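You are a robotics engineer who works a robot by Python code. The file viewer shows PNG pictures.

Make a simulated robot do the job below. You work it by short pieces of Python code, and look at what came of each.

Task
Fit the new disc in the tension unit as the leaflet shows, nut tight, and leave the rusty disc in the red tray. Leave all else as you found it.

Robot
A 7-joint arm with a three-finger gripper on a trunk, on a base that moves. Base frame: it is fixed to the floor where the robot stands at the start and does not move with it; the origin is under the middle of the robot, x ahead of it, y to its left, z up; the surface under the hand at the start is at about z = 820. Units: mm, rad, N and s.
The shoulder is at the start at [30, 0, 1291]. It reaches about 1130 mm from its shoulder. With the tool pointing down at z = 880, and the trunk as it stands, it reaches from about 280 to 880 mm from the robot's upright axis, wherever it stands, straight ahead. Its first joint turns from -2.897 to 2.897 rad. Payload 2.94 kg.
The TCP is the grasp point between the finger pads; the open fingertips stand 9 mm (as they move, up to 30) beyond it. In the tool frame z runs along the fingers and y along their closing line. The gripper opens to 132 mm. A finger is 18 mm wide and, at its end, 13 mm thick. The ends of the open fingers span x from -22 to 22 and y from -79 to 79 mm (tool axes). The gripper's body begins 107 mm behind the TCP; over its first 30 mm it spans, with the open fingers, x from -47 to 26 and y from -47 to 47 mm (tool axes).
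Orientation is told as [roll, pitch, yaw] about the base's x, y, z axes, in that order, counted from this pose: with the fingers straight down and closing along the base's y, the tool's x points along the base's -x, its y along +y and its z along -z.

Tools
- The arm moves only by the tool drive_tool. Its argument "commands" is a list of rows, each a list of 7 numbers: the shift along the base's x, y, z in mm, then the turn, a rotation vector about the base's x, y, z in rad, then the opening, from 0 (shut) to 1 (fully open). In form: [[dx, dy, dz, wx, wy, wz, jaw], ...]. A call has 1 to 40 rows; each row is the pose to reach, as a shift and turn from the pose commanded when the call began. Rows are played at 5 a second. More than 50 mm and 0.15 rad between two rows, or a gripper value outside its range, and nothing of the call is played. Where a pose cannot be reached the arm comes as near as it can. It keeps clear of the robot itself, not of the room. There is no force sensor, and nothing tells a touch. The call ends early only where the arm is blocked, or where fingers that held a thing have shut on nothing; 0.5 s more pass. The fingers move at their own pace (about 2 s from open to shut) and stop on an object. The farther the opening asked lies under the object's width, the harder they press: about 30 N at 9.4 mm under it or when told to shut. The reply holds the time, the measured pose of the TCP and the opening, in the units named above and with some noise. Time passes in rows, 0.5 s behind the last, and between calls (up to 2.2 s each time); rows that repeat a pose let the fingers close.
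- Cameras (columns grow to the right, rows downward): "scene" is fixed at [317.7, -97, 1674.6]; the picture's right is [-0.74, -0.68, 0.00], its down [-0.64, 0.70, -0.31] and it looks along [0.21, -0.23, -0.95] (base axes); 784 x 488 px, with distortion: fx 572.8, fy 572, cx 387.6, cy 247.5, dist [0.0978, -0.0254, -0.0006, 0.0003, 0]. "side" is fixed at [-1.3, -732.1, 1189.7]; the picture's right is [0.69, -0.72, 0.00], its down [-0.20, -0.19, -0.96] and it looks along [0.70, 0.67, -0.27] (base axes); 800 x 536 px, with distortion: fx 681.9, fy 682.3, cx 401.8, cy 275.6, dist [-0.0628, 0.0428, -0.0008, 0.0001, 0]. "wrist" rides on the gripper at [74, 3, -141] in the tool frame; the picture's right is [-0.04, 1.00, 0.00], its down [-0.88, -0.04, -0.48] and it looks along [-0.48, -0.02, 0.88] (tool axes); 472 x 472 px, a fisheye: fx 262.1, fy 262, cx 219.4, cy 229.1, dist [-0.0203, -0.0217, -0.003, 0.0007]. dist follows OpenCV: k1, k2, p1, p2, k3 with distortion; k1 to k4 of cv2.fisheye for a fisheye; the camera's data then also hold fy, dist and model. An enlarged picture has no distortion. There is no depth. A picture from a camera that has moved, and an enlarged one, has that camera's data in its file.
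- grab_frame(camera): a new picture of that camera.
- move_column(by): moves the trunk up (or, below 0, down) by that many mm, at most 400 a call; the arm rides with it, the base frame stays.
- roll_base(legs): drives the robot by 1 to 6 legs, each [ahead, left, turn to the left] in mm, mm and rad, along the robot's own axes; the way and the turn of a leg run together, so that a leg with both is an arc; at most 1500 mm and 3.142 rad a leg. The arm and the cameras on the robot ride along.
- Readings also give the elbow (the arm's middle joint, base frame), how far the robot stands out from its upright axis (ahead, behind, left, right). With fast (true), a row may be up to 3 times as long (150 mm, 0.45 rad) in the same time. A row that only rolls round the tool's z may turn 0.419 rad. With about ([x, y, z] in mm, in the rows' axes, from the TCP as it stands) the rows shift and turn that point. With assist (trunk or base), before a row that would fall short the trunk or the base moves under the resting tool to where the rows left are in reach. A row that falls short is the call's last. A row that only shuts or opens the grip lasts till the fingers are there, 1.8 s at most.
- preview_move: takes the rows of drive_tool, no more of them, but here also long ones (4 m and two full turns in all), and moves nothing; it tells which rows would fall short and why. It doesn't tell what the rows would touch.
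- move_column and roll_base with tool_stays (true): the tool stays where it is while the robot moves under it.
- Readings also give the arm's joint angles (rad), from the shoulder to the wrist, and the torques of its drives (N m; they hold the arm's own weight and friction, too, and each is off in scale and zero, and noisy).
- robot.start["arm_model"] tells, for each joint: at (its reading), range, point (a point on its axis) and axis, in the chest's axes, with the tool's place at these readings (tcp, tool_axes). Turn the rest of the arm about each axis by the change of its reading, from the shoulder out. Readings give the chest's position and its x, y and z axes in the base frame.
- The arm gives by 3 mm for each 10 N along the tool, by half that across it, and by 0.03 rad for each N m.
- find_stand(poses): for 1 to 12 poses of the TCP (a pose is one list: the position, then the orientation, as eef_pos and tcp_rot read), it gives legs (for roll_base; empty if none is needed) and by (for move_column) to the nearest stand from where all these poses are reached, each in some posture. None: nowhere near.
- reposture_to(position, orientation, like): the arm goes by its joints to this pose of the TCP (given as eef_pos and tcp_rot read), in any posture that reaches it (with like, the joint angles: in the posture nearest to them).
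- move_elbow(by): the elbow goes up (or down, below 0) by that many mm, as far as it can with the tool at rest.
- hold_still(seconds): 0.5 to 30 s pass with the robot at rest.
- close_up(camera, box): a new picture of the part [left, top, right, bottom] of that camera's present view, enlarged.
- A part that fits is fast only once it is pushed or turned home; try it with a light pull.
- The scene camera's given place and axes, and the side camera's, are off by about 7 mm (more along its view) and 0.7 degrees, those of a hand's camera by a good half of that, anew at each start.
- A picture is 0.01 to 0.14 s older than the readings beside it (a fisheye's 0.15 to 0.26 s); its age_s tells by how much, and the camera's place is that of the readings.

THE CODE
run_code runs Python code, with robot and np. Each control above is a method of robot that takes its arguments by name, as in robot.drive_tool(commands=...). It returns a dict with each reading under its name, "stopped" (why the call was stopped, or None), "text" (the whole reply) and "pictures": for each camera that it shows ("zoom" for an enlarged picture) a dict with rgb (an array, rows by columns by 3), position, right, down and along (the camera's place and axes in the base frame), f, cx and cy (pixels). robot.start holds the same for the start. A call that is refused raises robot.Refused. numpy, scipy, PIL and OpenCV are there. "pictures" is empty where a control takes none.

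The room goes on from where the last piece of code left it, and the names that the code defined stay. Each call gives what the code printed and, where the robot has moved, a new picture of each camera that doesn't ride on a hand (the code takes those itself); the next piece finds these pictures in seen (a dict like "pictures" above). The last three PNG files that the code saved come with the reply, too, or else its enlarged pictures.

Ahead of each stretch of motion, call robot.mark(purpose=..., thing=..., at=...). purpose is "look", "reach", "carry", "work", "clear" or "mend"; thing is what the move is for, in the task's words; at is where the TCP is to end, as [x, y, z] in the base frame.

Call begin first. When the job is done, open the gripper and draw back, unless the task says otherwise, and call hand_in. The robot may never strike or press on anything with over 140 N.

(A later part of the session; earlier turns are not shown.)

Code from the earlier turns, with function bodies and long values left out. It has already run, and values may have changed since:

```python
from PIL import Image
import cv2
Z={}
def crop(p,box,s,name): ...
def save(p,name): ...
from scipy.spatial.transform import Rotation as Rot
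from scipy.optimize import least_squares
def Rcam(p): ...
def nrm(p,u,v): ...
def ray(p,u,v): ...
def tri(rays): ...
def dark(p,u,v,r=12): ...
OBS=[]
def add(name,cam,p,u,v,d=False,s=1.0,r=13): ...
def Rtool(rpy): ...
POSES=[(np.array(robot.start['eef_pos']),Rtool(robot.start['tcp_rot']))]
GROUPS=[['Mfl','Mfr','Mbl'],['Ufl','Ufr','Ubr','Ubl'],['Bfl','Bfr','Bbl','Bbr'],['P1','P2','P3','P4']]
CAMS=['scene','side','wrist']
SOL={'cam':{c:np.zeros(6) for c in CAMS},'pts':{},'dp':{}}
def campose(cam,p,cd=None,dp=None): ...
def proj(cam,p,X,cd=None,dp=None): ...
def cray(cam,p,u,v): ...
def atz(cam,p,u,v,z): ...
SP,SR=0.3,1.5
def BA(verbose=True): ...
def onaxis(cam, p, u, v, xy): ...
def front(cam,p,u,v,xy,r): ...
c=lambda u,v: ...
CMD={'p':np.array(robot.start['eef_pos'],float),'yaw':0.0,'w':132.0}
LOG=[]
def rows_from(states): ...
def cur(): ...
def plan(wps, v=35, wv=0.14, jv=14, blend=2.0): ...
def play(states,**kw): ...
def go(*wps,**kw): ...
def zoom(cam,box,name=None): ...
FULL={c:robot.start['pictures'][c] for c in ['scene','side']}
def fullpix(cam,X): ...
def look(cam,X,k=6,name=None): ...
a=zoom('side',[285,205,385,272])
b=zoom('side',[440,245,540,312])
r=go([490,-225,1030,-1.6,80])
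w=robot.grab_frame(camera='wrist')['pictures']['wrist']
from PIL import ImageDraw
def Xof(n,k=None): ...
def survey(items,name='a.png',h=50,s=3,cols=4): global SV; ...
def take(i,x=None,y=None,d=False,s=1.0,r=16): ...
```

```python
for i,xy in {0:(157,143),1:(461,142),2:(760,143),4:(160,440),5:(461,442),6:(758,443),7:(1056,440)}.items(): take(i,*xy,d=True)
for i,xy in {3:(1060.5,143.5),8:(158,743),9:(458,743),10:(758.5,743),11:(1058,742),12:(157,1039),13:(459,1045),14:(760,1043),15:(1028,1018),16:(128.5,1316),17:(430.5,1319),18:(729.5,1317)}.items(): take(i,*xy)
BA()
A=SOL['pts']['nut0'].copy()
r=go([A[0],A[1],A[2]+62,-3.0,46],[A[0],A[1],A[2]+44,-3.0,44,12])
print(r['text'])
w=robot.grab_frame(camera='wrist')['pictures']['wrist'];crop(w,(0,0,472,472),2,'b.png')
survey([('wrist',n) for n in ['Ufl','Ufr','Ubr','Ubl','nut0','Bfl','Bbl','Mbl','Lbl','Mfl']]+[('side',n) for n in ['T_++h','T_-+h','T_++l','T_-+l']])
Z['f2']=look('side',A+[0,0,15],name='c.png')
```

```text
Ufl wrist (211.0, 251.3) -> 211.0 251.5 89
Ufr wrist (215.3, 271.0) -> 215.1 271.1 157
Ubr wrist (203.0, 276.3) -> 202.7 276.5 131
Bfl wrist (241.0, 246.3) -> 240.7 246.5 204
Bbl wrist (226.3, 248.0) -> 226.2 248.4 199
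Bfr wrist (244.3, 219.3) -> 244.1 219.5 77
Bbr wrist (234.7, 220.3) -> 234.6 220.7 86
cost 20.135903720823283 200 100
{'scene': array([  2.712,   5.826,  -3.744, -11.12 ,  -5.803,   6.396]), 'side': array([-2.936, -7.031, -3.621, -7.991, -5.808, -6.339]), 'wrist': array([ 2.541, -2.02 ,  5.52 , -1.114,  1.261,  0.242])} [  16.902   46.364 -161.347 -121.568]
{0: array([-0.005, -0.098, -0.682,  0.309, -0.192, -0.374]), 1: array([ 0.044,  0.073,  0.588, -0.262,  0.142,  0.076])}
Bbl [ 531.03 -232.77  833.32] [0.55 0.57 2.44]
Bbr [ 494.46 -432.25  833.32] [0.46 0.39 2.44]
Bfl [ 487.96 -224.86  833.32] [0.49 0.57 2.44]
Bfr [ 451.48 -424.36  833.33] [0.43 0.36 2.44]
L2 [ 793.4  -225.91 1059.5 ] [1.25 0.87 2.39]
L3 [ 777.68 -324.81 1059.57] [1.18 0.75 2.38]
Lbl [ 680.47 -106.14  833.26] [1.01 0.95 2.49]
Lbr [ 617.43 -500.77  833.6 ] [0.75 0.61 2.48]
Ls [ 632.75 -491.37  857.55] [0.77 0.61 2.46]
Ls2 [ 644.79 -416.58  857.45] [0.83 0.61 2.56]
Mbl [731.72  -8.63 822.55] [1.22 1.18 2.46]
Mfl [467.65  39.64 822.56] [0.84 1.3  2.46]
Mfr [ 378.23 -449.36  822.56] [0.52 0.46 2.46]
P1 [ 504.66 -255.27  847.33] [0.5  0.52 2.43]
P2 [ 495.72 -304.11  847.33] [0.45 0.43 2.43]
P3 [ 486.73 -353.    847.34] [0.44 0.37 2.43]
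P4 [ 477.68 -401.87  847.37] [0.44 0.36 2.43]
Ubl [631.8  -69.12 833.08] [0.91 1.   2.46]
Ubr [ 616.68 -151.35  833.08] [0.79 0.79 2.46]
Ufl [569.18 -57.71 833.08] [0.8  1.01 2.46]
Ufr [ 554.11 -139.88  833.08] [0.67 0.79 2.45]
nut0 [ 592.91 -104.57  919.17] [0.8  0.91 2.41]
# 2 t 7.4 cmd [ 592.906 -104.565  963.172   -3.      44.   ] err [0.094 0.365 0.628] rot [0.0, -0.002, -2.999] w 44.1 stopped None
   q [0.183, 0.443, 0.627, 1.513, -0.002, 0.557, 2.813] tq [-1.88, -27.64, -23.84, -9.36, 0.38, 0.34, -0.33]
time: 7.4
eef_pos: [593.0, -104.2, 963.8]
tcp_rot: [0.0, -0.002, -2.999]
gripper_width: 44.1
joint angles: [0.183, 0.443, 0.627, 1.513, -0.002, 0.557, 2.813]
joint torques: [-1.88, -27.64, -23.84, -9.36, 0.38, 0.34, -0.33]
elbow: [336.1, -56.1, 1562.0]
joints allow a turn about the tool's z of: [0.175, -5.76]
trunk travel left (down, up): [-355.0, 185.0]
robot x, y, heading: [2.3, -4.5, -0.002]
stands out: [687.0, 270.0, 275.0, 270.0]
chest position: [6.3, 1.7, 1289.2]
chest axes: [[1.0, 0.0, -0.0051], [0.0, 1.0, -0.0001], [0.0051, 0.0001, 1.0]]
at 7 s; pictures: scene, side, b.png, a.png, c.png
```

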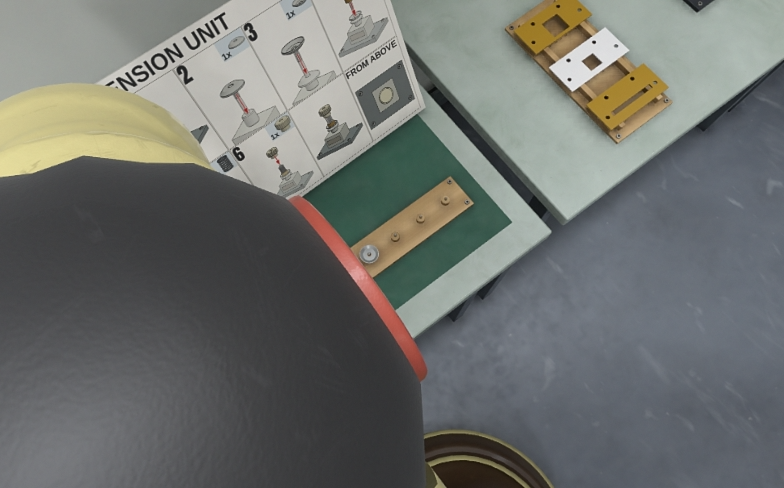

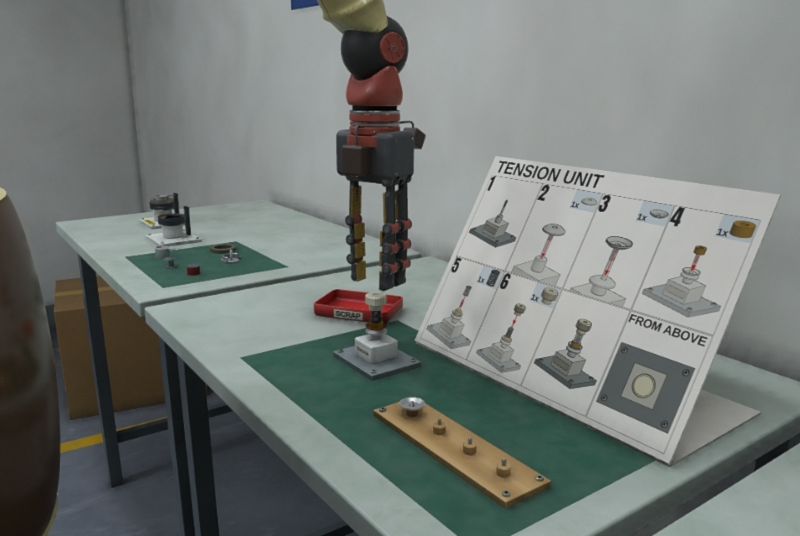

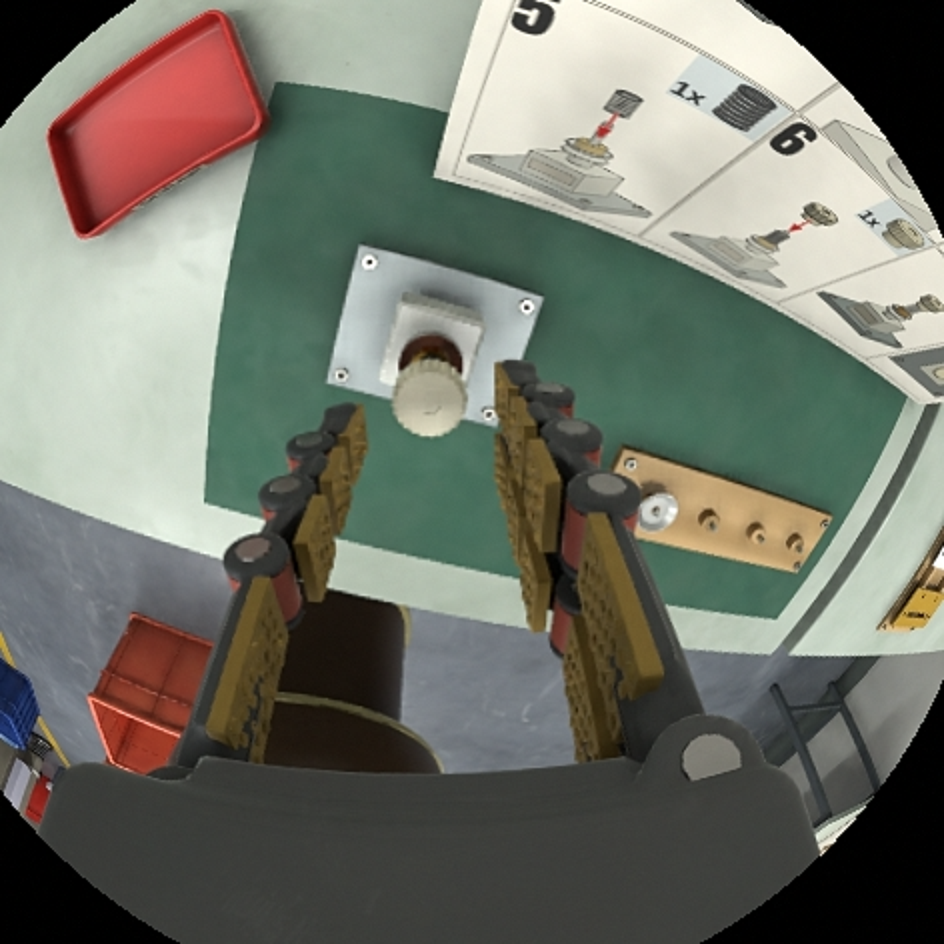

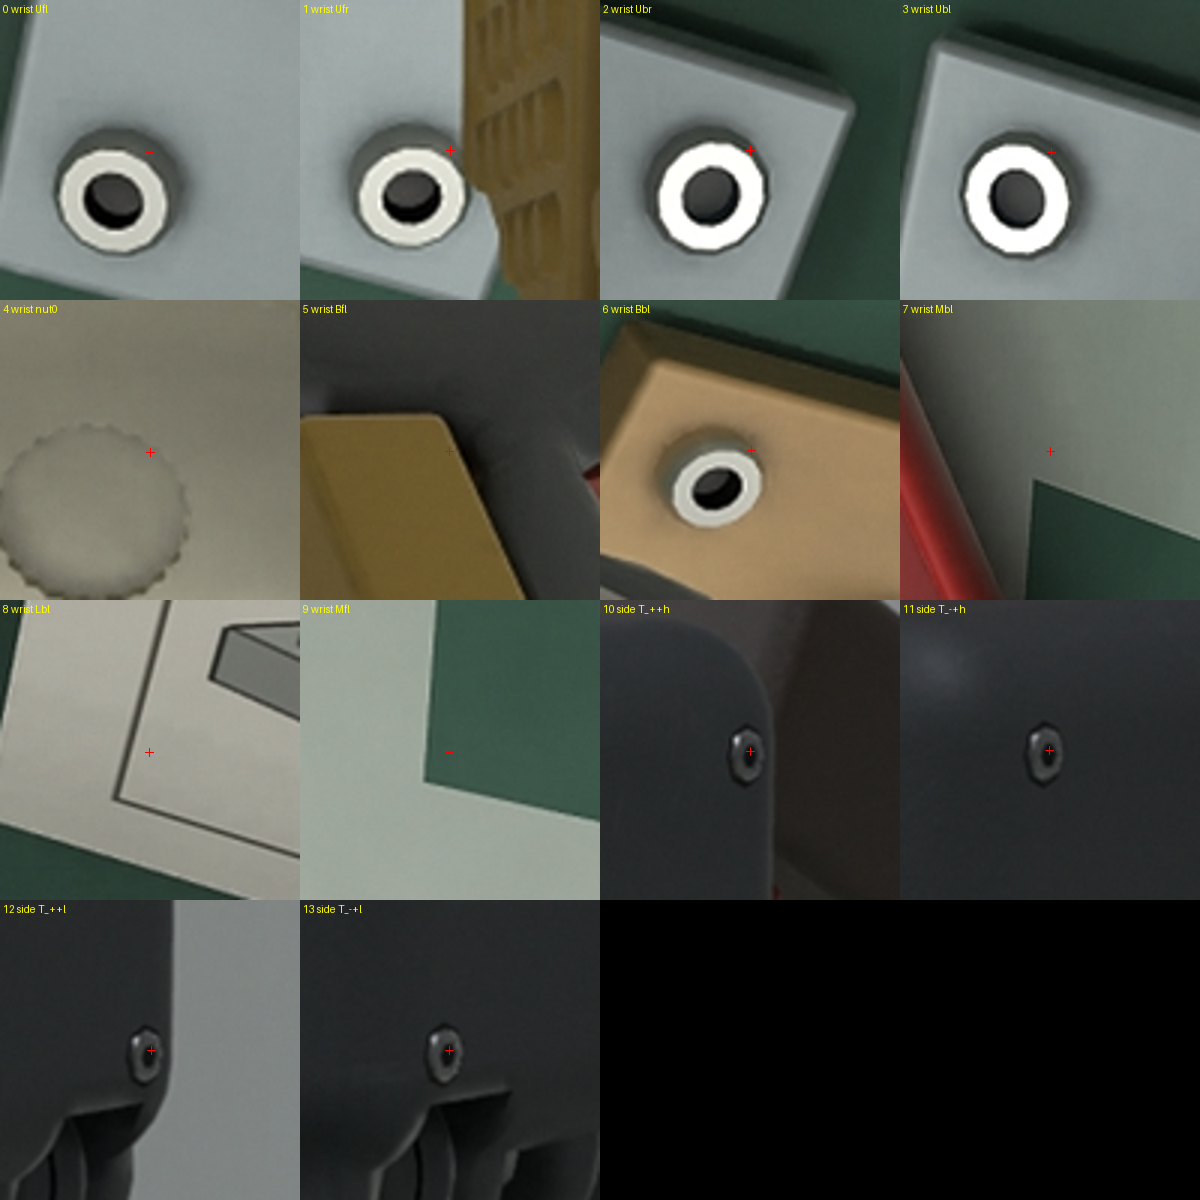

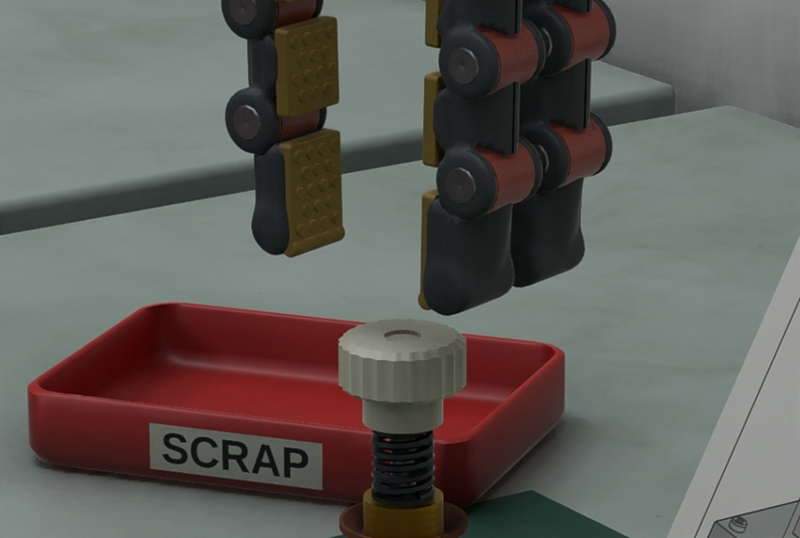

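```python
for i,xy in {0:(113,201),1:(412,196.5),2:(711,196),3:(1017.5,199),4:(93,512),6:(717,488.5),7:(1034,479.5),8:(116,798.5),9:(424.5,781.5),10:(749.5,755.5),11:(1047.5,755),12:(149,1055.5),13:(448,1055)}.items(): take(i,*xy,s=0.8 if i<4 else 1)
SP=0.5
BA()
def toolpt(cam,p,u,v,axis,val,k=None):
    k=p['pose'] if k is None else k
    t,R=POSES[k];d=SOL['dp'].get(k,np.zeros(6));t=t+d[:3];R=Rot.from_rotvec(d[3:]/1000).as_matrix()@R
    o,dd=cray(cam,p,u,v);o=(o-t)@R;dd=dd@R;return o+dd*(val-o[axis])/dd[axis]
print('w44 thumb',toolpt('side',Z['f2'],290,257,0,-9),toolpt('side',Z['f2'],342,240,0,9),'finger',toolpt('side',Z['f2'],423,308,0,-22))
print('w80 thumb',toolpt('side',Z['f1'],234,499,0,-9),'finger',toolpt('side',Z['f1'],630,425,0,-22),toolpt('side',Z['f1'],463,381,0,22))
print('w132 thumb',toolpt('side',Z['f0b'],270,1000-538,0,9),'finger',toolpt('side',Z['f0a'],262,480,0,22),toolpt('side',Z['f0a'],615,398,0,-22))
survey([('wrist',n) for n in ['P1','P2','P3','P4','Bfr','Bbr','Mfr','Lbr']])
```

```text
cost 36.72505528983915 232 106
{'scene': array([  1.74 ,   3.385,  -5.641, -15.011,  -5.04 ,   5.613]), 'side': array([-2.977, -7.341, -4.033, -7.92 , -6.858, -4.689]), 'wrist': array([ 3.509, -3.513,  4.539, -1.404,  1.121, -0.125])} [  16.937   45.725 -161.667 -121.817]
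{0: array([ 0.607, -0.078, -0.58 ,  0.052, -0.869, -0.669]), 1: array([-1.405, -0.149,  0.894, -0.686,  0.312, -0.181]), 2: array([ 0.51 ,  0.168, -0.351, -1.354, -3.135,  0.199])}
Bbl [ 530.56 -231.61  833.34] [0.46 0.38 2.44]
Bbr [ 493.93 -431.43  833.32] [0.52 0.49 2.44]
Bfl [ 487.49 -223.7   833.35] [0.44 0.38 2.44]
Bfr [ 450.92 -423.55  833.34] [0.51 0.47 2.44]
L2 [ 793.71 -224.96 1059.53] [0.95 0.63 2.42]
L3 [ 778.   -323.95 1059.47] [0.92 0.62 2.42]
Lbl [ 680.1  -104.74  833.31] [0.7  0.59 2.46]
Lbr [ 617.14 -499.91  833.27] [0.7  0.67 2.46]
Ls [ 632.53 -490.52  857.22] [0.7  0.67 2.46]
Ls2 [ 644.45 -415.55  857.45] [0.76 0.63 2.56]
Mbl [731.48  -7.05 822.62] [0.86 0.76 2.44]
Mfl [467.15  41.28 822.63] [0.63 0.83 2.44]
Mfr [ 377.53 -448.59  822.63] [0.6  0.56 2.44]
P1 [ 504.24 -254.14  847.35] [0.46 0.38 2.43]
P2 [ 495.26 -303.1   847.35] [0.45 0.36 2.43]
P3 [ 486.24 -352.08  847.35] [0.47 0.39 2.43]
P4 [ 477.18 -401.02  847.37] [0.5  0.45 2.43]
Ubl [631.39 -67.67 833.25] [0.65 0.61 2.44]
Ubr [ 616.29 -150.06  833.23] [0.57 0.49 2.44]
Ufl [568.7  -56.29 833.26] [0.58 0.61 2.44]
Ufr [ 553.63 -138.59  833.25] [0.51 0.48 2.44]
nut0 [ 592.64 -103.14  919.41] [0.57 0.54 2.41]
w44 thumb [ -9.    -25.863  28.486] [  9.    -25.52   28.775] finger [-22.     21.729  28.293]
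w80 thumb [ -9.    -42.032  24.308] finger [-22.     41.283  24.227] [22.    41.355 24.144]
w132 thumb [  9.    -67.044   6.778] finger [22.    67.554  6.584] [-22.     67.923   6.963]
at 7 s; pictures: a.png
```

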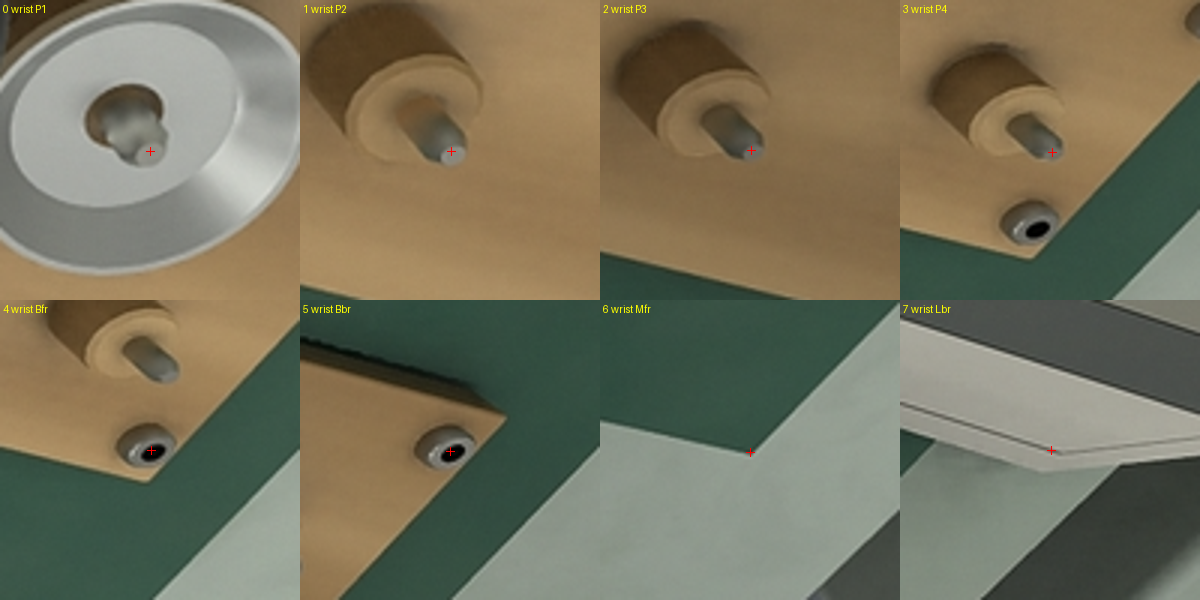

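```python
for i,xy in {0:(150,153.5),1:(452,155),2:(751.5,152.5),3:(1052,152.5),4:(153,452.5),5:(453,453),6:(751,454)}.items(): take(i,*xy)
import inspect
def BA(verbose=True):
    names=sorted(set(o[0] for o in OBS if not o[0].startswith('T_')))
    ps=sorted(set(o[2]['pose'] for o in OBS if o[1]=='wrist' or o[0][:2] in('T_','G_')))
    x0=[SOL['cam'][c] for c in CAMS]+[SOL['T']]+[SOL['dp'].get(i,np.zeros(6)) for i in ps]
    for n in names:
        if n in SOL['pts']: x0.append(SOL['pts'][n]);continue
        oo=[o for o in OBS if o[0]==n]
        x0.append(tri([cray(*o[1:5]) for o in oo])[0] if len(oo)>1 else atz(*oo[0][1:5],835))
    x0=np.concatenate(x0)
    def un(x):
        cd={c:x[6*i:6*i+6] for i,c in enumerate(CAMS)};T=x[18:22]
        dp={k:x[22+6*i:28+6*i] for i,k in enumerate(ps)};b=22+6*len(ps)
        return cd,T,dp,{n:x[b+3*i:b+3*i+3] for i,n in enumerate(names)}
    def res(x):
        cd,T,dp,P=un(x);r=[];cache={}
        for n,c,p,u,v,s in OBS:
            if n[:2]=='T_':
                l=np.array([T[0]*(1 if n[2]=='+' else -1),T[1]*(1 if n[3]=='+' else -1),T[2] if n[4]=='h' else T[3]])
                t,R=POSES[p['pose']];d=dp[p['pose']];X=t+d[:3]+R@l+np.cross(d[3:]/1000,R@l)
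            else: X=P[n]
            key=(c,p['pose'] if c=='wrist' else 0)
            if key not in cache: cache[key]=campose(c,p,cd[c],dp.get(p['pose']))
            o,R=cache[key];q=(X-o)@R
            r+=[(p['cx']+p['f']*q[0]/q[2]-u)/s,(p['cy']+p['f']*q[1]/q[2]-v)/s]
        for c in CAMS:
            k=0.55 if c=='wrist' else 1
            r+=list(cd[c]/(k*np.array([6,6,9,10,10,10])))
        for k in ps: r+=list(dp[k]/np.array([SP]*3+[SR]*3))
        for g in GROUPS:
            z=np.array([P[n][2] for n in g]);r+=list((z-z.mean())/(0.15 if g[0]=='P1' else 0.05))
        r.append((P['Mfl'][2]-820.6)/0.1)
        return np.array(r)
    s=least_squares(res,x0,loss='soft_l1',f_scale=2.5)
    cd,T,dp,P=un(s.x);SOL.update(cam=cd,T=T,dp=dp,pts=P)
    C=np.sqrt(np.diag(np.linalg.pinv(s.jac.T@s.jac)));_,_,_,S=un(C)
    print('cost',s.cost,len(s.fun),len(x0))
    for k in dp: print(k,dp[k])
    if verbose: print(cd,T)
    for n in names:
        if n[0] in 'PnS': print(n,P[n].round(2),S[n].round(2))
    print('Ucentre',np.mean([P[n] for n in GROUPS[1]],0))
    for i,o in enumerate(OBS):
        e=s.fun[2*i:2*i+2]
        if np.abs(e).max()>2: print('  res',o[0],o[1],o[2]['pose'],e*o[5])
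BA()
e=1.3
print(toolpt('side',Z['f0a'],161,150,0,22+e),toolpt('side',Z['f0b'],385,657-538,0,9+e))
print(toolpt('side',Z['f1'],680,259,0,-22-e),toolpt('side',Z['f1'],187,343,0,-9-e))
print(toolpt('side',Z['f2'],459,186,0,-22-e),toolpt('side',Z['f2'],245,123,0,-9-e))
A=SOL['pts']['nut0'].copy()
Z['wf2']=look('wrist',A+[0,0,14],k=3.2);crop(Z['wf2'],(0,0,472,472),3,'a.png')
Z['f2b']=look('side',A+[0,0,50],k=6);crop(Z['f2b'],(150,0,650,538),2,'b.png')
```

```text
cost 32.911725554650914 246 106
0 [ 0.547 -0.079 -0.498  0.111 -0.983 -0.746]
1 [-1.416 -0.151  0.909 -0.676  0.161 -0.249]
2 [ 0.521  0.205 -0.387 -1.005 -3.395  0.349]
{'scene': array([  1.9  ,   3.943,  -4.017, -15.068,  -5.247,   5.635]), 'side': array([-3.093, -5.697, -3.757, -8.172, -6.718, -4.632]), 'wrist': array([ 3.61 , -4.455,  6.196, -1.348,  0.84 , -0.307])} [  16.94    45.736 -159.833 -119.974]
P1 [ 504.25 -254.1   845.37] [0.45 0.37 0.29]
P2 [ 495.24 -303.08  845.38] [0.45 0.36 0.29]
P3 [ 486.24 -352.06  845.37] [0.47 0.39 0.3 ]
P4 [ 477.21 -401.01  845.37] [0.5  0.45 0.3 ]
nut0 [ 592.7  -103.11  917.44] [0.59 0.55 0.37]
Ucentre [ 592.571 -103.08   831.218]
[ 23.3    79.112 -20.696] [ 10.3   -77.582 -20.777]
[-23.3    52.511  -3.148] [-10.3   -52.797  -3.193]
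[-23.3    32.633   0.975] [-10.3   -37.052   0.987]
at 7 s; pictures: a.png, b.png
```

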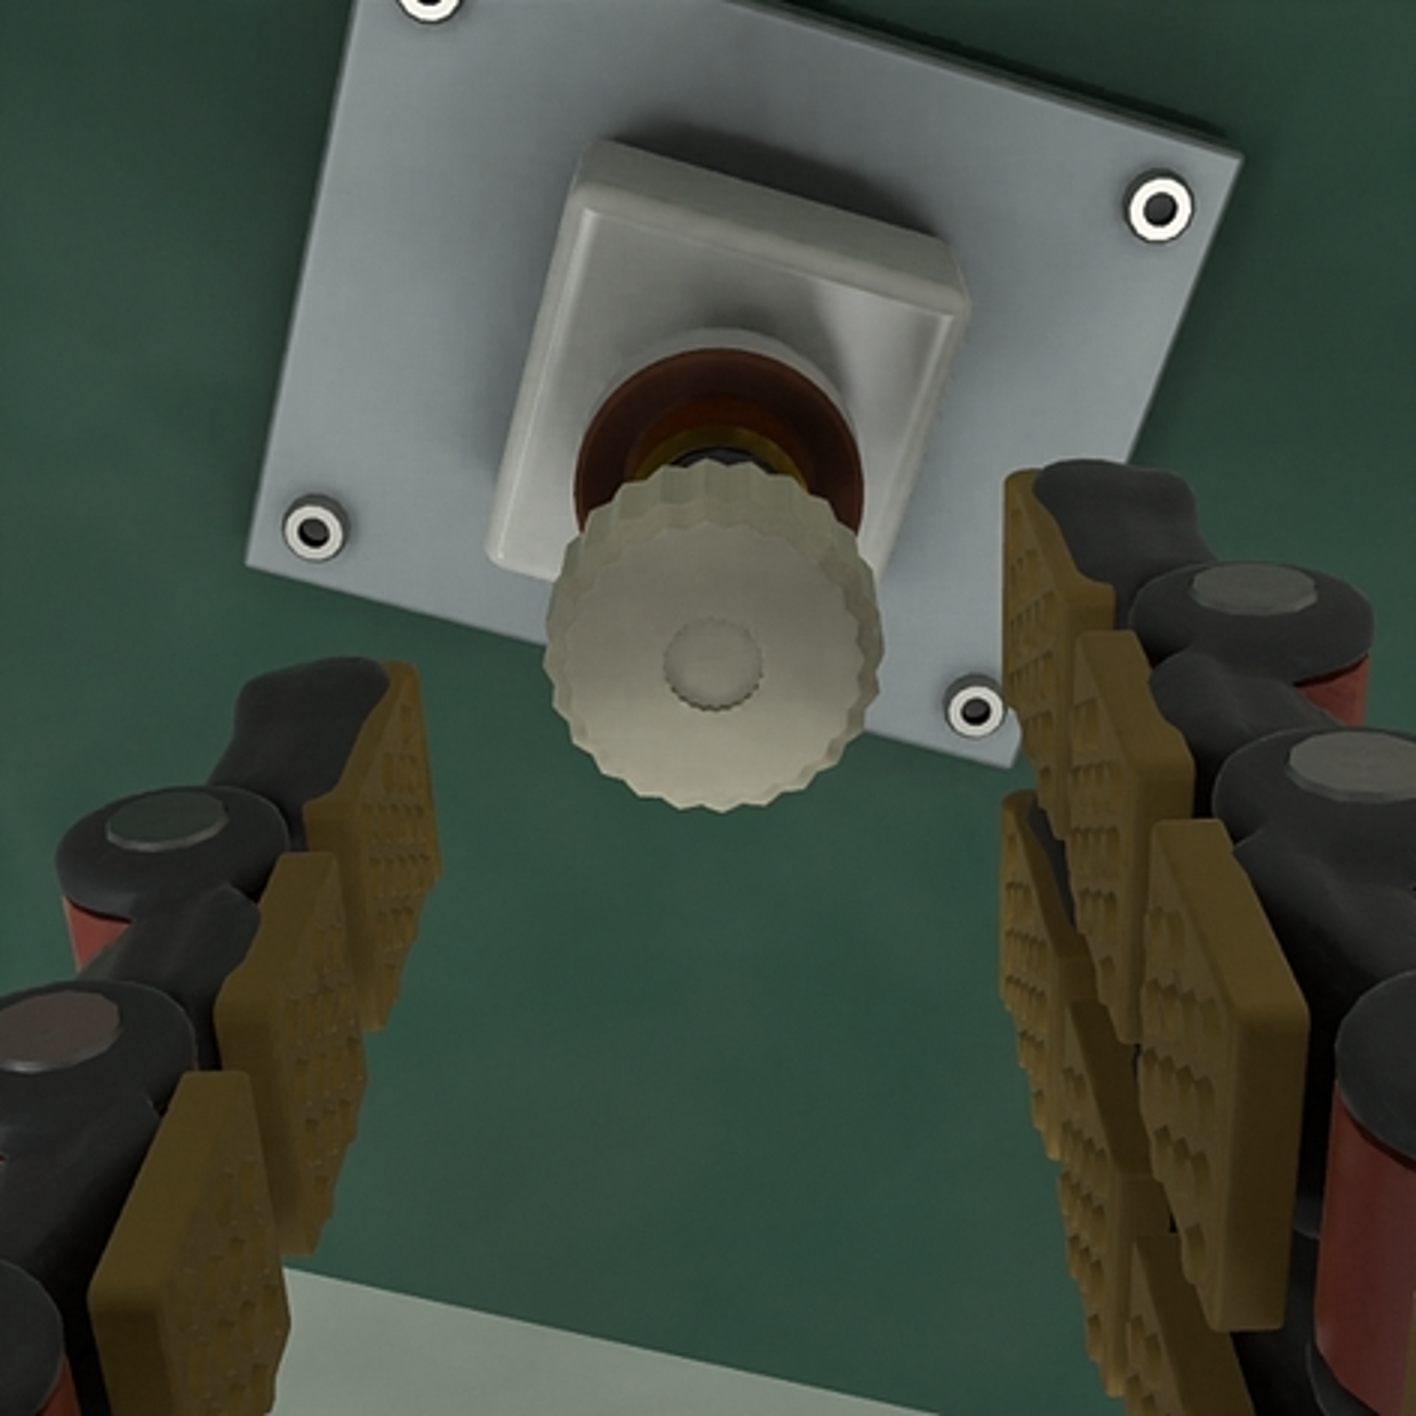

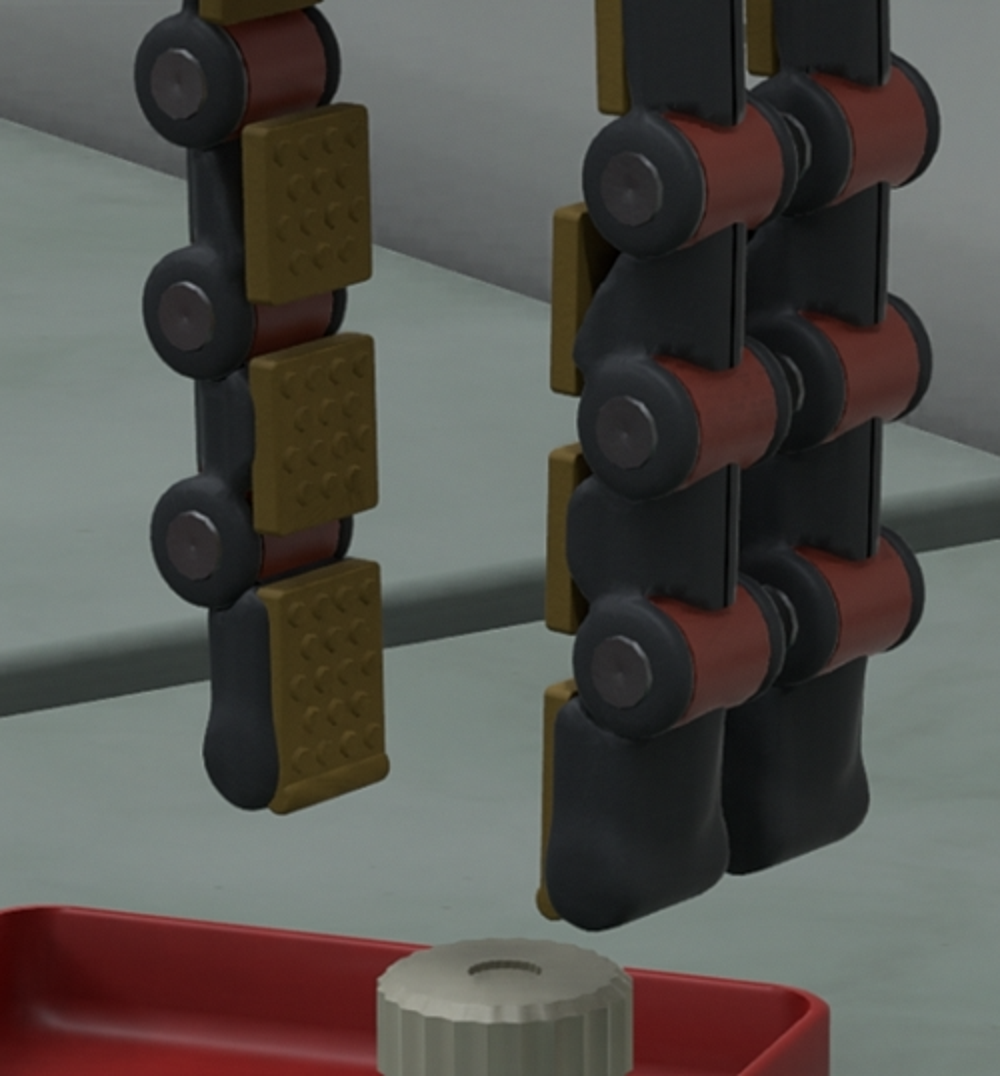

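```python
c3=lambda u,v:((u+.5)/3-.5,(v+.5)/3-.5)
p=Z['wf2']
for n,uv,z in [('thumb pin',(166,820),.98),('finger pin',(1254,588),.98),('th+',(414,664),29.3),('th-',(440,874),29.3),('f+22',(1004,472),29.3),('f-4',(1002,795),29.3)]:
    print(n,toolpt('wrist',p,*c3(*uv),2,z))
c2=lambda u,v:(150+(u+.5)/2-.5,(v+.5)/2-.5)
q=Z['f2b']
for a,b in [((414,666),(388,766)),((440,872),(287,801))]:
    X,e=tri([cray('wrist',p,*c3(*a)),cray('side',q,*c2(*b))]);print(X,e,(X-POSES[2][0]-SOL['dp'][2][:3])@POSES[2][1])
for uv in [(178,83),(185,317),(192,546)]: print(toolpt('side',q,*c2(*uv),0,-10.3))
for uv in [(630,189),(625,432),(618,671)]: print(toolpt('side',q,*c2(*uv),0,-23.3))
for k,pp in [(0,Z['w1']),(1,Z['wd']),(2,p)]:
    t,R=POSES[k];print((pp['position']-t)@R,Rot.from_matrix(R.T@Rcam(pp)).as_rotvec())
```

```text
thumb pin [  8.49  -35.518   0.98 ]
finger pin [21.514 33.634  0.98 ]
th+ [  6.994 -23.227  29.3  ]
th- [-10.941 -23.151  29.3  ]
f+22 [20.157 21.087 29.3  ]
f-4 [-5.833 21.225 29.3  ]
[597.333 -80.027 935.176] [np.float64(0.19435212945993566), np.float64(0.1943521294600413)] [  7.236 -23.183  28.223]
[579.928 -82.508 935.202] [np.float64(0.36654126491318206), np.float64(0.3665412649130518)] [-10.345 -23.201  28.232]
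[-10.3   -37.42  -51.405]
[-10.3   -37.136 -25.19 ]
[-10.3   -36.832   0.872]
[-23.3    34.523 -51.19 ]
[-23.3    33.684 -25.238]
[-23.3    32.568   0.8  ]
[  75.145    3.807 -140.918] [-0.38  -0.398  1.577]
[  75.697    2.221 -140.996] [-0.384 -0.397  1.577]
[  72.904    1.112 -140.546] [-0.386 -0.4    1.576]
at 7 s; pictures: none, as the robot has not moved
```

```python
HE_t=np.array([74.2,2.8,-140.8]);HE_R=Rot.from_rotvec([-0.383,-0.398,1.577]).as_matrix()
def tpose(k,dp=None):
    t,R=POSES[k];d=SOL['dp'].get(k,np.zeros(6)) if dp is None else dp
    return t+d[:3],Rot.from_rotvec(d[3:]/1000).as_matrix()@R
def campose(cam,p,cd=None,dp=None):
    cd=SOL['cam'][cam] if cd is None else cd
    if cam=='wrist':
        t,Rt=tpose(p['pose'],dp);R=Rt@HE_R;o=t+Rt@HE_t
    else: R=Rcam(p);o=np.array(p['position'],float)
    return o+R@cd[:3],R@Rot.from_rotvec(cd[3:]/1000).as_matrix()
# finger features: cam, pic, u, v, kind, x, ysign, width
FO=[('wrist',Z['wf2'],*c3(166,820),'pin',9,-1,44.1),('wrist',Z['wf2'],*c3(1254,588),'pin',22,1,44.1),
('wrist',Z['wf2'],*c3(414,664),'lip',9,-1,44.1),('wrist',Z['wf2'],*c3(440,874),'lip',-9,-1,44.1),('wrist',Z['wf2'],*c3(1004,472),'lip',22,1,44.1),('wrist',Z['wf2'],*c3(1002,795),'lip',-4,1,44.1),
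('side',Z['f2b'],*c2(192,546),'pin',-9,-1,44.1),('side',Z['f2b'],*c2(618,671),'pin',-22,1,44.1),
('side',Z['f1'],680,259,'pin',-22,1,80.2),('side',Z['f1'],187,343,'pin',-9,-1,80.2),
('side',Z['f0a'],161,150,'pin',22,1,131.9),('side',Z['f0b'],385,119,'pin',9,-1,131.9)]
SOL['F']=np.array([1.3,12.5,0.1,-20.7,-3.2,1.0])
def BA(verbose=True):
    names=sorted(set(o[0] for o in OBS if not o[0].startswith('T_')))
    ps=sorted(set(o[2]['pose'] for o in OBS if o[1]=='wrist' or o[0][:2]=='T_'))
    x0=[SOL['cam'][c] for c in CAMS]+[SOL['T'],SOL['F']]+[SOL['dp'].get(i,np.zeros(6)) for i in ps]
    for n in names:
        if n in SOL['pts']: x0.append(SOL['pts'][n]);continue
        oo=[o for o in OBS if o[0]==n]
        x0.append(tri([cray(*o[1:5]) for o in oo])[0] if len(oo)>1 else atz(*oo[0][1:5],835))
    x0=np.concatenate(x0)
    def un(x):
        cd={c:x[6*i:6*i+6] for i,c in enumerate(CAMS)};T=x[18:22];F=x[22:28]
        dp={k:x[28+6*i:34+6*i] for i,k in enumerate(ps)};b=28+6*len(ps)
        return cd,T,F,dp,{n:x[b+3*i:b+3*i+3] for i,n in enumerate(names)}
    def res(x):
        cd,T,F,dp,P=un(x);r=[];cache={};TP={k:tpose(k,dp[k]) for k in ps}
        def px(c,p,X,u,v,s):
            key=(c,p['pose'] if c=='wrist' else 0)
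            if key not in cache: cache[key]=campose(c,p,cd[c],dp.get(p['pose']))
            o,R=cache[key];q=(X-o)@R
            return [(p['cx']+p['f']*q[0]/q[2]-u)/s,(p['cy']+p['f']*q[1]/q[2]-v)/s]
        for n,c,p,u,v,s in OBS:
            if n[:2]=='T_':
                l=np.array([T[0]*(1 if n[2]=='+' else -1),T[1]*(1 if n[3]=='+' else -1),T[2] if n[4]=='h' else T[3]])
                t,R=TP[p['pose']];X=t+R@l
            else: X=P[n]
            r+=px(c,p,X,u,v,s)
        for c,p,u,v,kind,xx,sg,w in FO:
            z=F[3+p['pose']];t,R=TP[p['pose']]
            l=[xx+np.sign(xx)*F[0],sg*(w/2+F[1]),z] if kind=='pin' else [xx,sg*(w/2+F[2]),z+27.8]
            r+=px(c,p,t+R@np.array(l),u,v,0.7 if c=='wrist' else 1.2)
        for c in CAMS:
            k=0.55 if c=='wrist' else 1
            r+=list(cd[c]/(k*np.array([6,6,9,10,10,10])))
        for k in ps: r+=list(dp[k]/np.array([SP]*3+[SR]*3))
        for g in GROUPS:
            z=np.array([P[n][2] for n in g]);r+=list((z-z.mean())/(0.15 if g[0]=='P1' else 0.05))
        r.append((P['Mfl'][2]-820.6)/0.1)
        return np.array(r)
    s=least_squares(res,x0,loss='soft_l1',f_scale=2.5)
    cd,T,F,dp,P=un(s.x);SOL.update(cam=cd,T=T,F=F);SOL['dp'].update(dp);SOL['pts'].update(P)
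    C=np.sqrt(np.diag(np.linalg.pinv(s.jac.T@s.jac)));S=un(C)[-1]
    print('cost',s.cost,len(s.fun),len(x0))
    for k in dp: print(k,dp[k],'true-cmd',tpose(k)[0]-LOG[k-1][0][:3] if k else '')
    if verbose: print(cd,T,F,s.fun[2*len(OBS):2*len(OBS)+2*len(FO)])
    for n in names:
        if n[0] in 'PnS': print(n,P[n].round(2),S[n].round(2))
    print('Ucentre',np.mean([P[n] for n in GROUPS[1]],0))
    for i,o in enumerate(OBS):
        e=s.fun[2*i:2*i+2]
        if np.abs(e).max()>2: print('  res',o[0],o[1],o[2]['pose'],e*o[5])
SR=2
BA()
```

```text
cost 24.659356739170097 270 112
0 [ 0.116 -0.304 -0.512 -1.271 -0.936 -0.91 ] true-cmd 
1 [-0.078  0.182  0.81  -0.332 -0.28  -0.586] true-cmd [-1.078 -0.418  0.01 ]
2 [ 0.021  0.081 -0.299 -0.296 -0.687  0.328] true-cmd [0.115 0.446 0.328]
{'scene': array([  2.173,   6.444,  -4.494, -10.688,  -5.855,   6.423]), 'side': array([-3.168, -5.713, -5.117, -7.677, -5.355, -7.079]), 'wrist': array([ 2.878, -3.898,  5.616, -0.042,  1.71 , -0.629])} [  16.958   46.357 -160.523 -120.599] [  1.202  12.509   0.057 -21.256  -3.364   0.243] [-0.161 -0.299 -0.585 -0.51   0.263 -0.119 -0.146  0.75   0.452  0.414 -0.32   1.102  1.808 -0.032  1.272  0.632 -1.123  0.569  0.786 -0.554 -0.62  -0.803
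  0.508  0.691]
P1 [ 505.33 -255.02  845.52] [0.37 0.35 0.28]
P2 [ 496.35 -304.    845.53] [0.37 0.35 0.28]
P3 [ 487.36 -353.02  845.52] [0.39 0.37 0.29]
P4 [ 478.32 -402.01  845.51] [0.42 0.41 0.29]
nut0 [ 593.76 -103.87  917.65] [0.42 0.4  0.33]
Ucentre [ 593.834 -103.841  831.313]
at 7 s; pictures: none, as the robot has not moved
```

```python
A=SOL['pts']['nut0'].copy()
UX,UY=593.7,-104.25
st=plan([[UX,UY,932.2,-3.0,44,10]])
st+= [np.array([UX,UY,932.2,-3.0,17.])]
r=play(st)
def view(X,name='b.png',kw=4.0):
    global VS,VW
    VS=look('side',X);VW=look('wrist',X,k=kw)
    u,v=proj('side',VS,X);u,v=int(u),int(v)
    VS['crop']=(u-130,v-157,3);VW['crop']=(-390,0,2)
    a=Image.fromarray(VS['rgb']).crop((u-130,v-157,u+130,v+157)).resize((780,942),Image.BICUBIC)
    b=Image.fromarray(VW['rgb']).resize((944,944),Image.BICUBIC)
    M=Image.new('RGB',(1724,944));M.paste(a,(0,0));M.paste(b,(780,0));M=M.point(lambda x:255*(x/255)**0.75);M.save(name);VS['M']=M
def pk(x,y):
    p=VS if x<780 else VW;u0,v0,s=p['crop'];return p['cam'],p,u0+(x+.5)/s-.5,v0+(y+.5)/s-.5
view(A-[0,0,10])
survey([('wrist',n) for n in GROUPS[1]])
```

```text
# 3 t 10.0 cmd [ 593.7  -104.25  932.2    -3.     17.  ] err [0.4  1.85 0.1 ] rot [-0.008, -0.001, -2.999] w 27.0 stopped None
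   q [0.187, 0.496, 0.644, 1.485, 0.016, 0.513, 2.798] tq [-0.31, -28.96, -24.46, -9.35, 0.13, 0.24, -0.43]
at 10 s; pictures: scene, side, b.png, a.png
```

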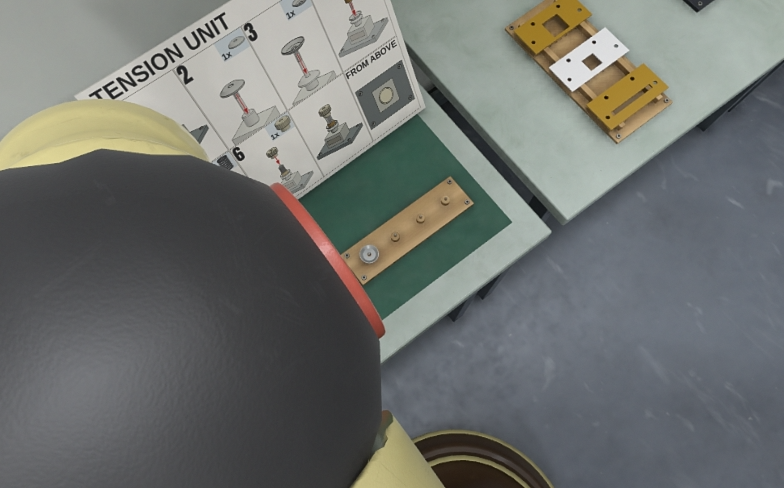

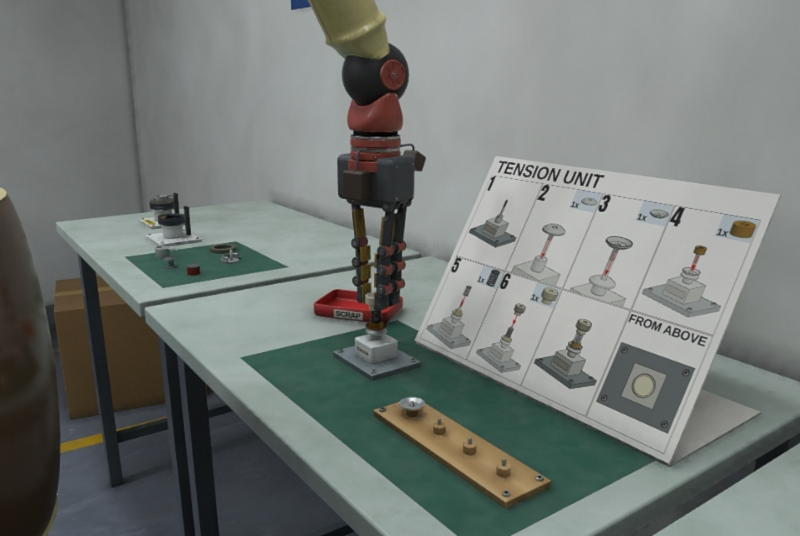

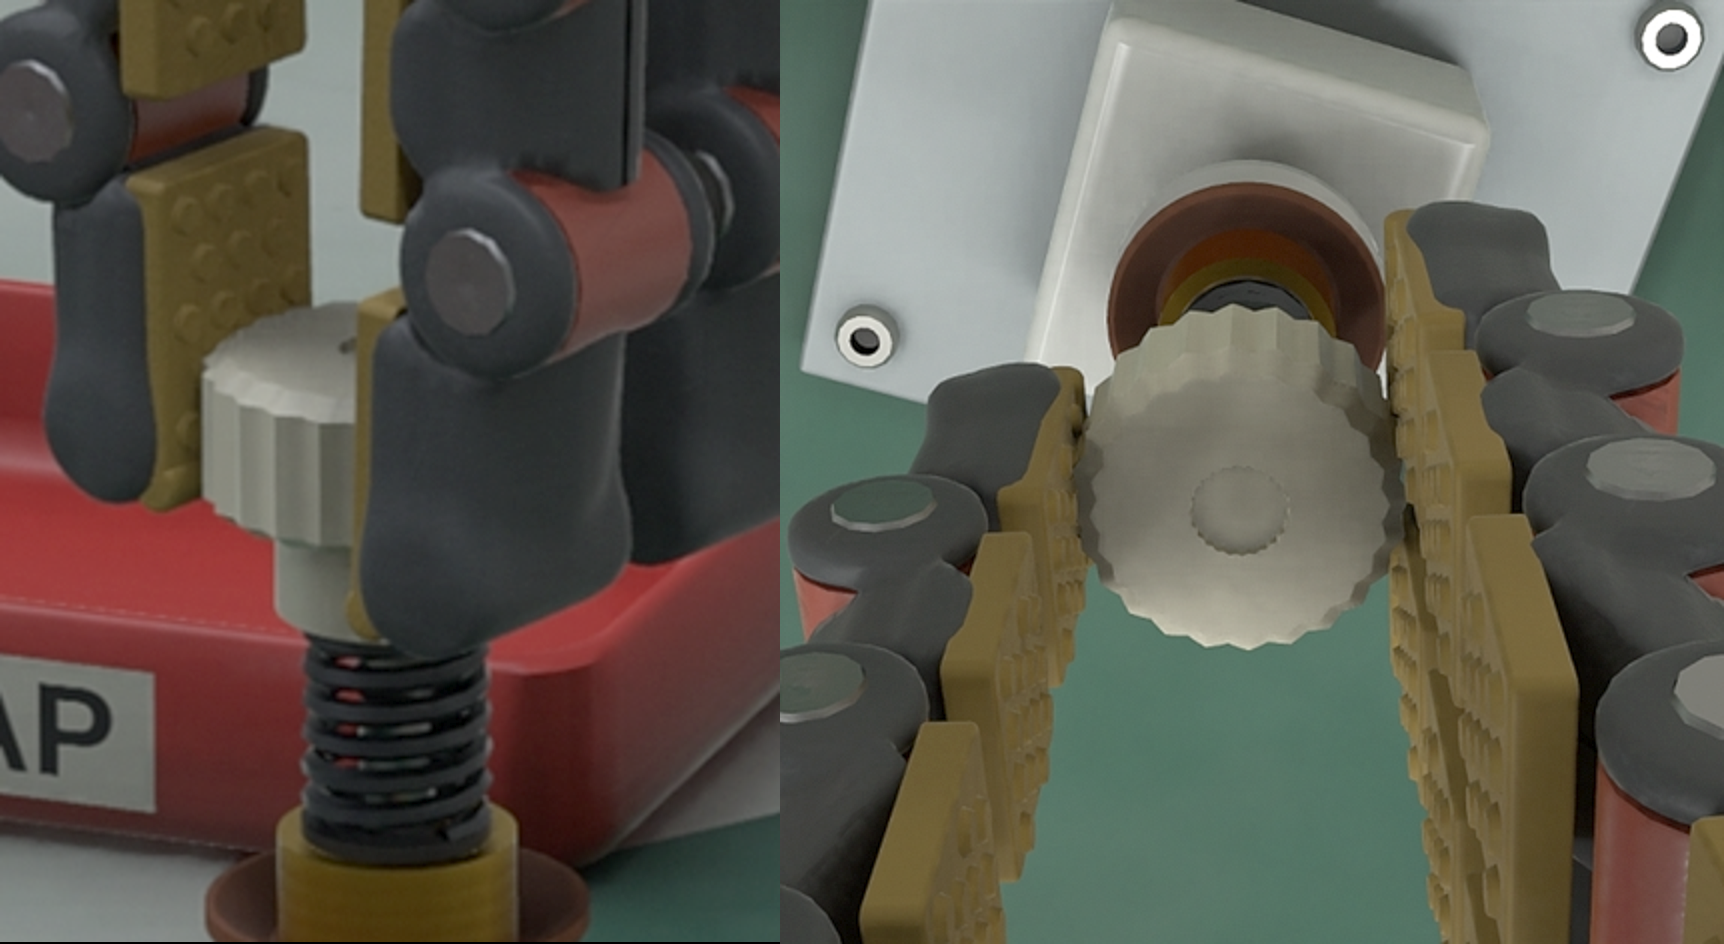

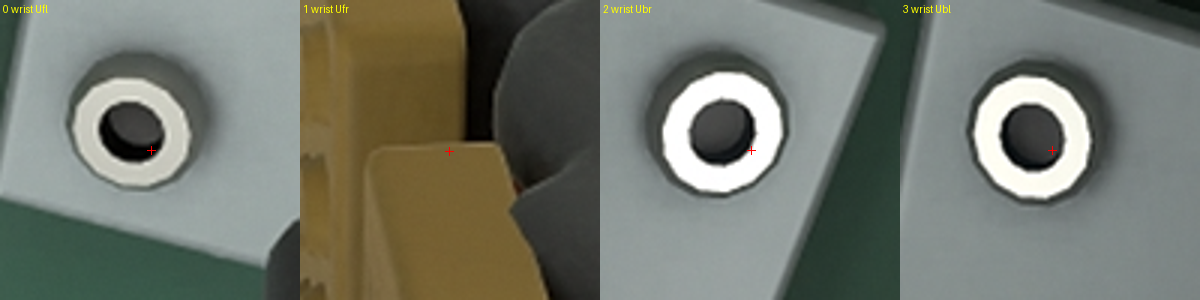

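```python
for i,xy in {0:(131.5,131.5),2:(722.5,132.5),3:(1032,136.5)}.items(): take(i,*xy,s=0.8)
add('nut0',*pk(1240.5,510),s=0.8)
BA(False)
A=SOL['pts']['nut0'].copy();t,R=tpose(3);print('nut in tool',(A-t)@R)
NUT3=(VS,VW)
```

```text
cost 30.539213980314234 284 118
0 [ 0.021 -0.352 -0.701 -1.178 -0.804 -0.657] true-cmd 
1 [ 0.058  0.405  0.501 -0.268 -0.002 -0.294] true-cmd [-0.942 -0.195 -0.299]
2 [ 0.354  0.619 -0.771 -0.251 -0.135  0.487] true-cmd [ 0.448  0.984 -0.144]
3 [-0.378 -0.738  0.887 -1.13  -1.326 -0.319] true-cmd [0.022 1.112 0.987]
P1 [ 505.46 -254.77  845.57] [0.33 0.33 0.28]
P2 [ 496.47 -303.82  845.59] [0.34 0.34 0.28]
P3 [ 487.46 -352.92  845.57] [0.37 0.37 0.29]
P4 [ 478.41 -402.    845.56] [0.4  0.4  0.29]
nut0 [ 594.14 -103.33  917.72] [0.35 0.36 0.32]
Ucentre [ 594.128 -103.288  831.302]
nut in tool [ 0.382  0.348 15.462]
at 10 s; pictures: none, as the robot has not moved
```

```python
UX,UY=594.0,-103.8
robot.mark(purpose='work',thing='nut',at=[UX,UY,933])
r=go([UX,UY,932.9,-0.8,17])
view(A-[0,0,10])
survey([('wrist',n) for n in GROUPS[1]]+[('side',n) for n in ['T_+-h','T_--h','T_+-l','T_--l']])
```

```text
# 4 t 14.0 cmd [ 594.  -103.8  932.9   -0.8   17. ] err [-0.5  1.5 -0.1] rot [-0.003, -0.001, -0.796] w 27.0 stopped None
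   q [0.182, 0.492, 0.648, 1.484, -0.003, 0.513, 0.618] tq [-1.85, -28.58, -23.03, -7.55, 0.47, 0.84, -0.32]
at 14 s; pictures: scene, side, b.png, a.png
```

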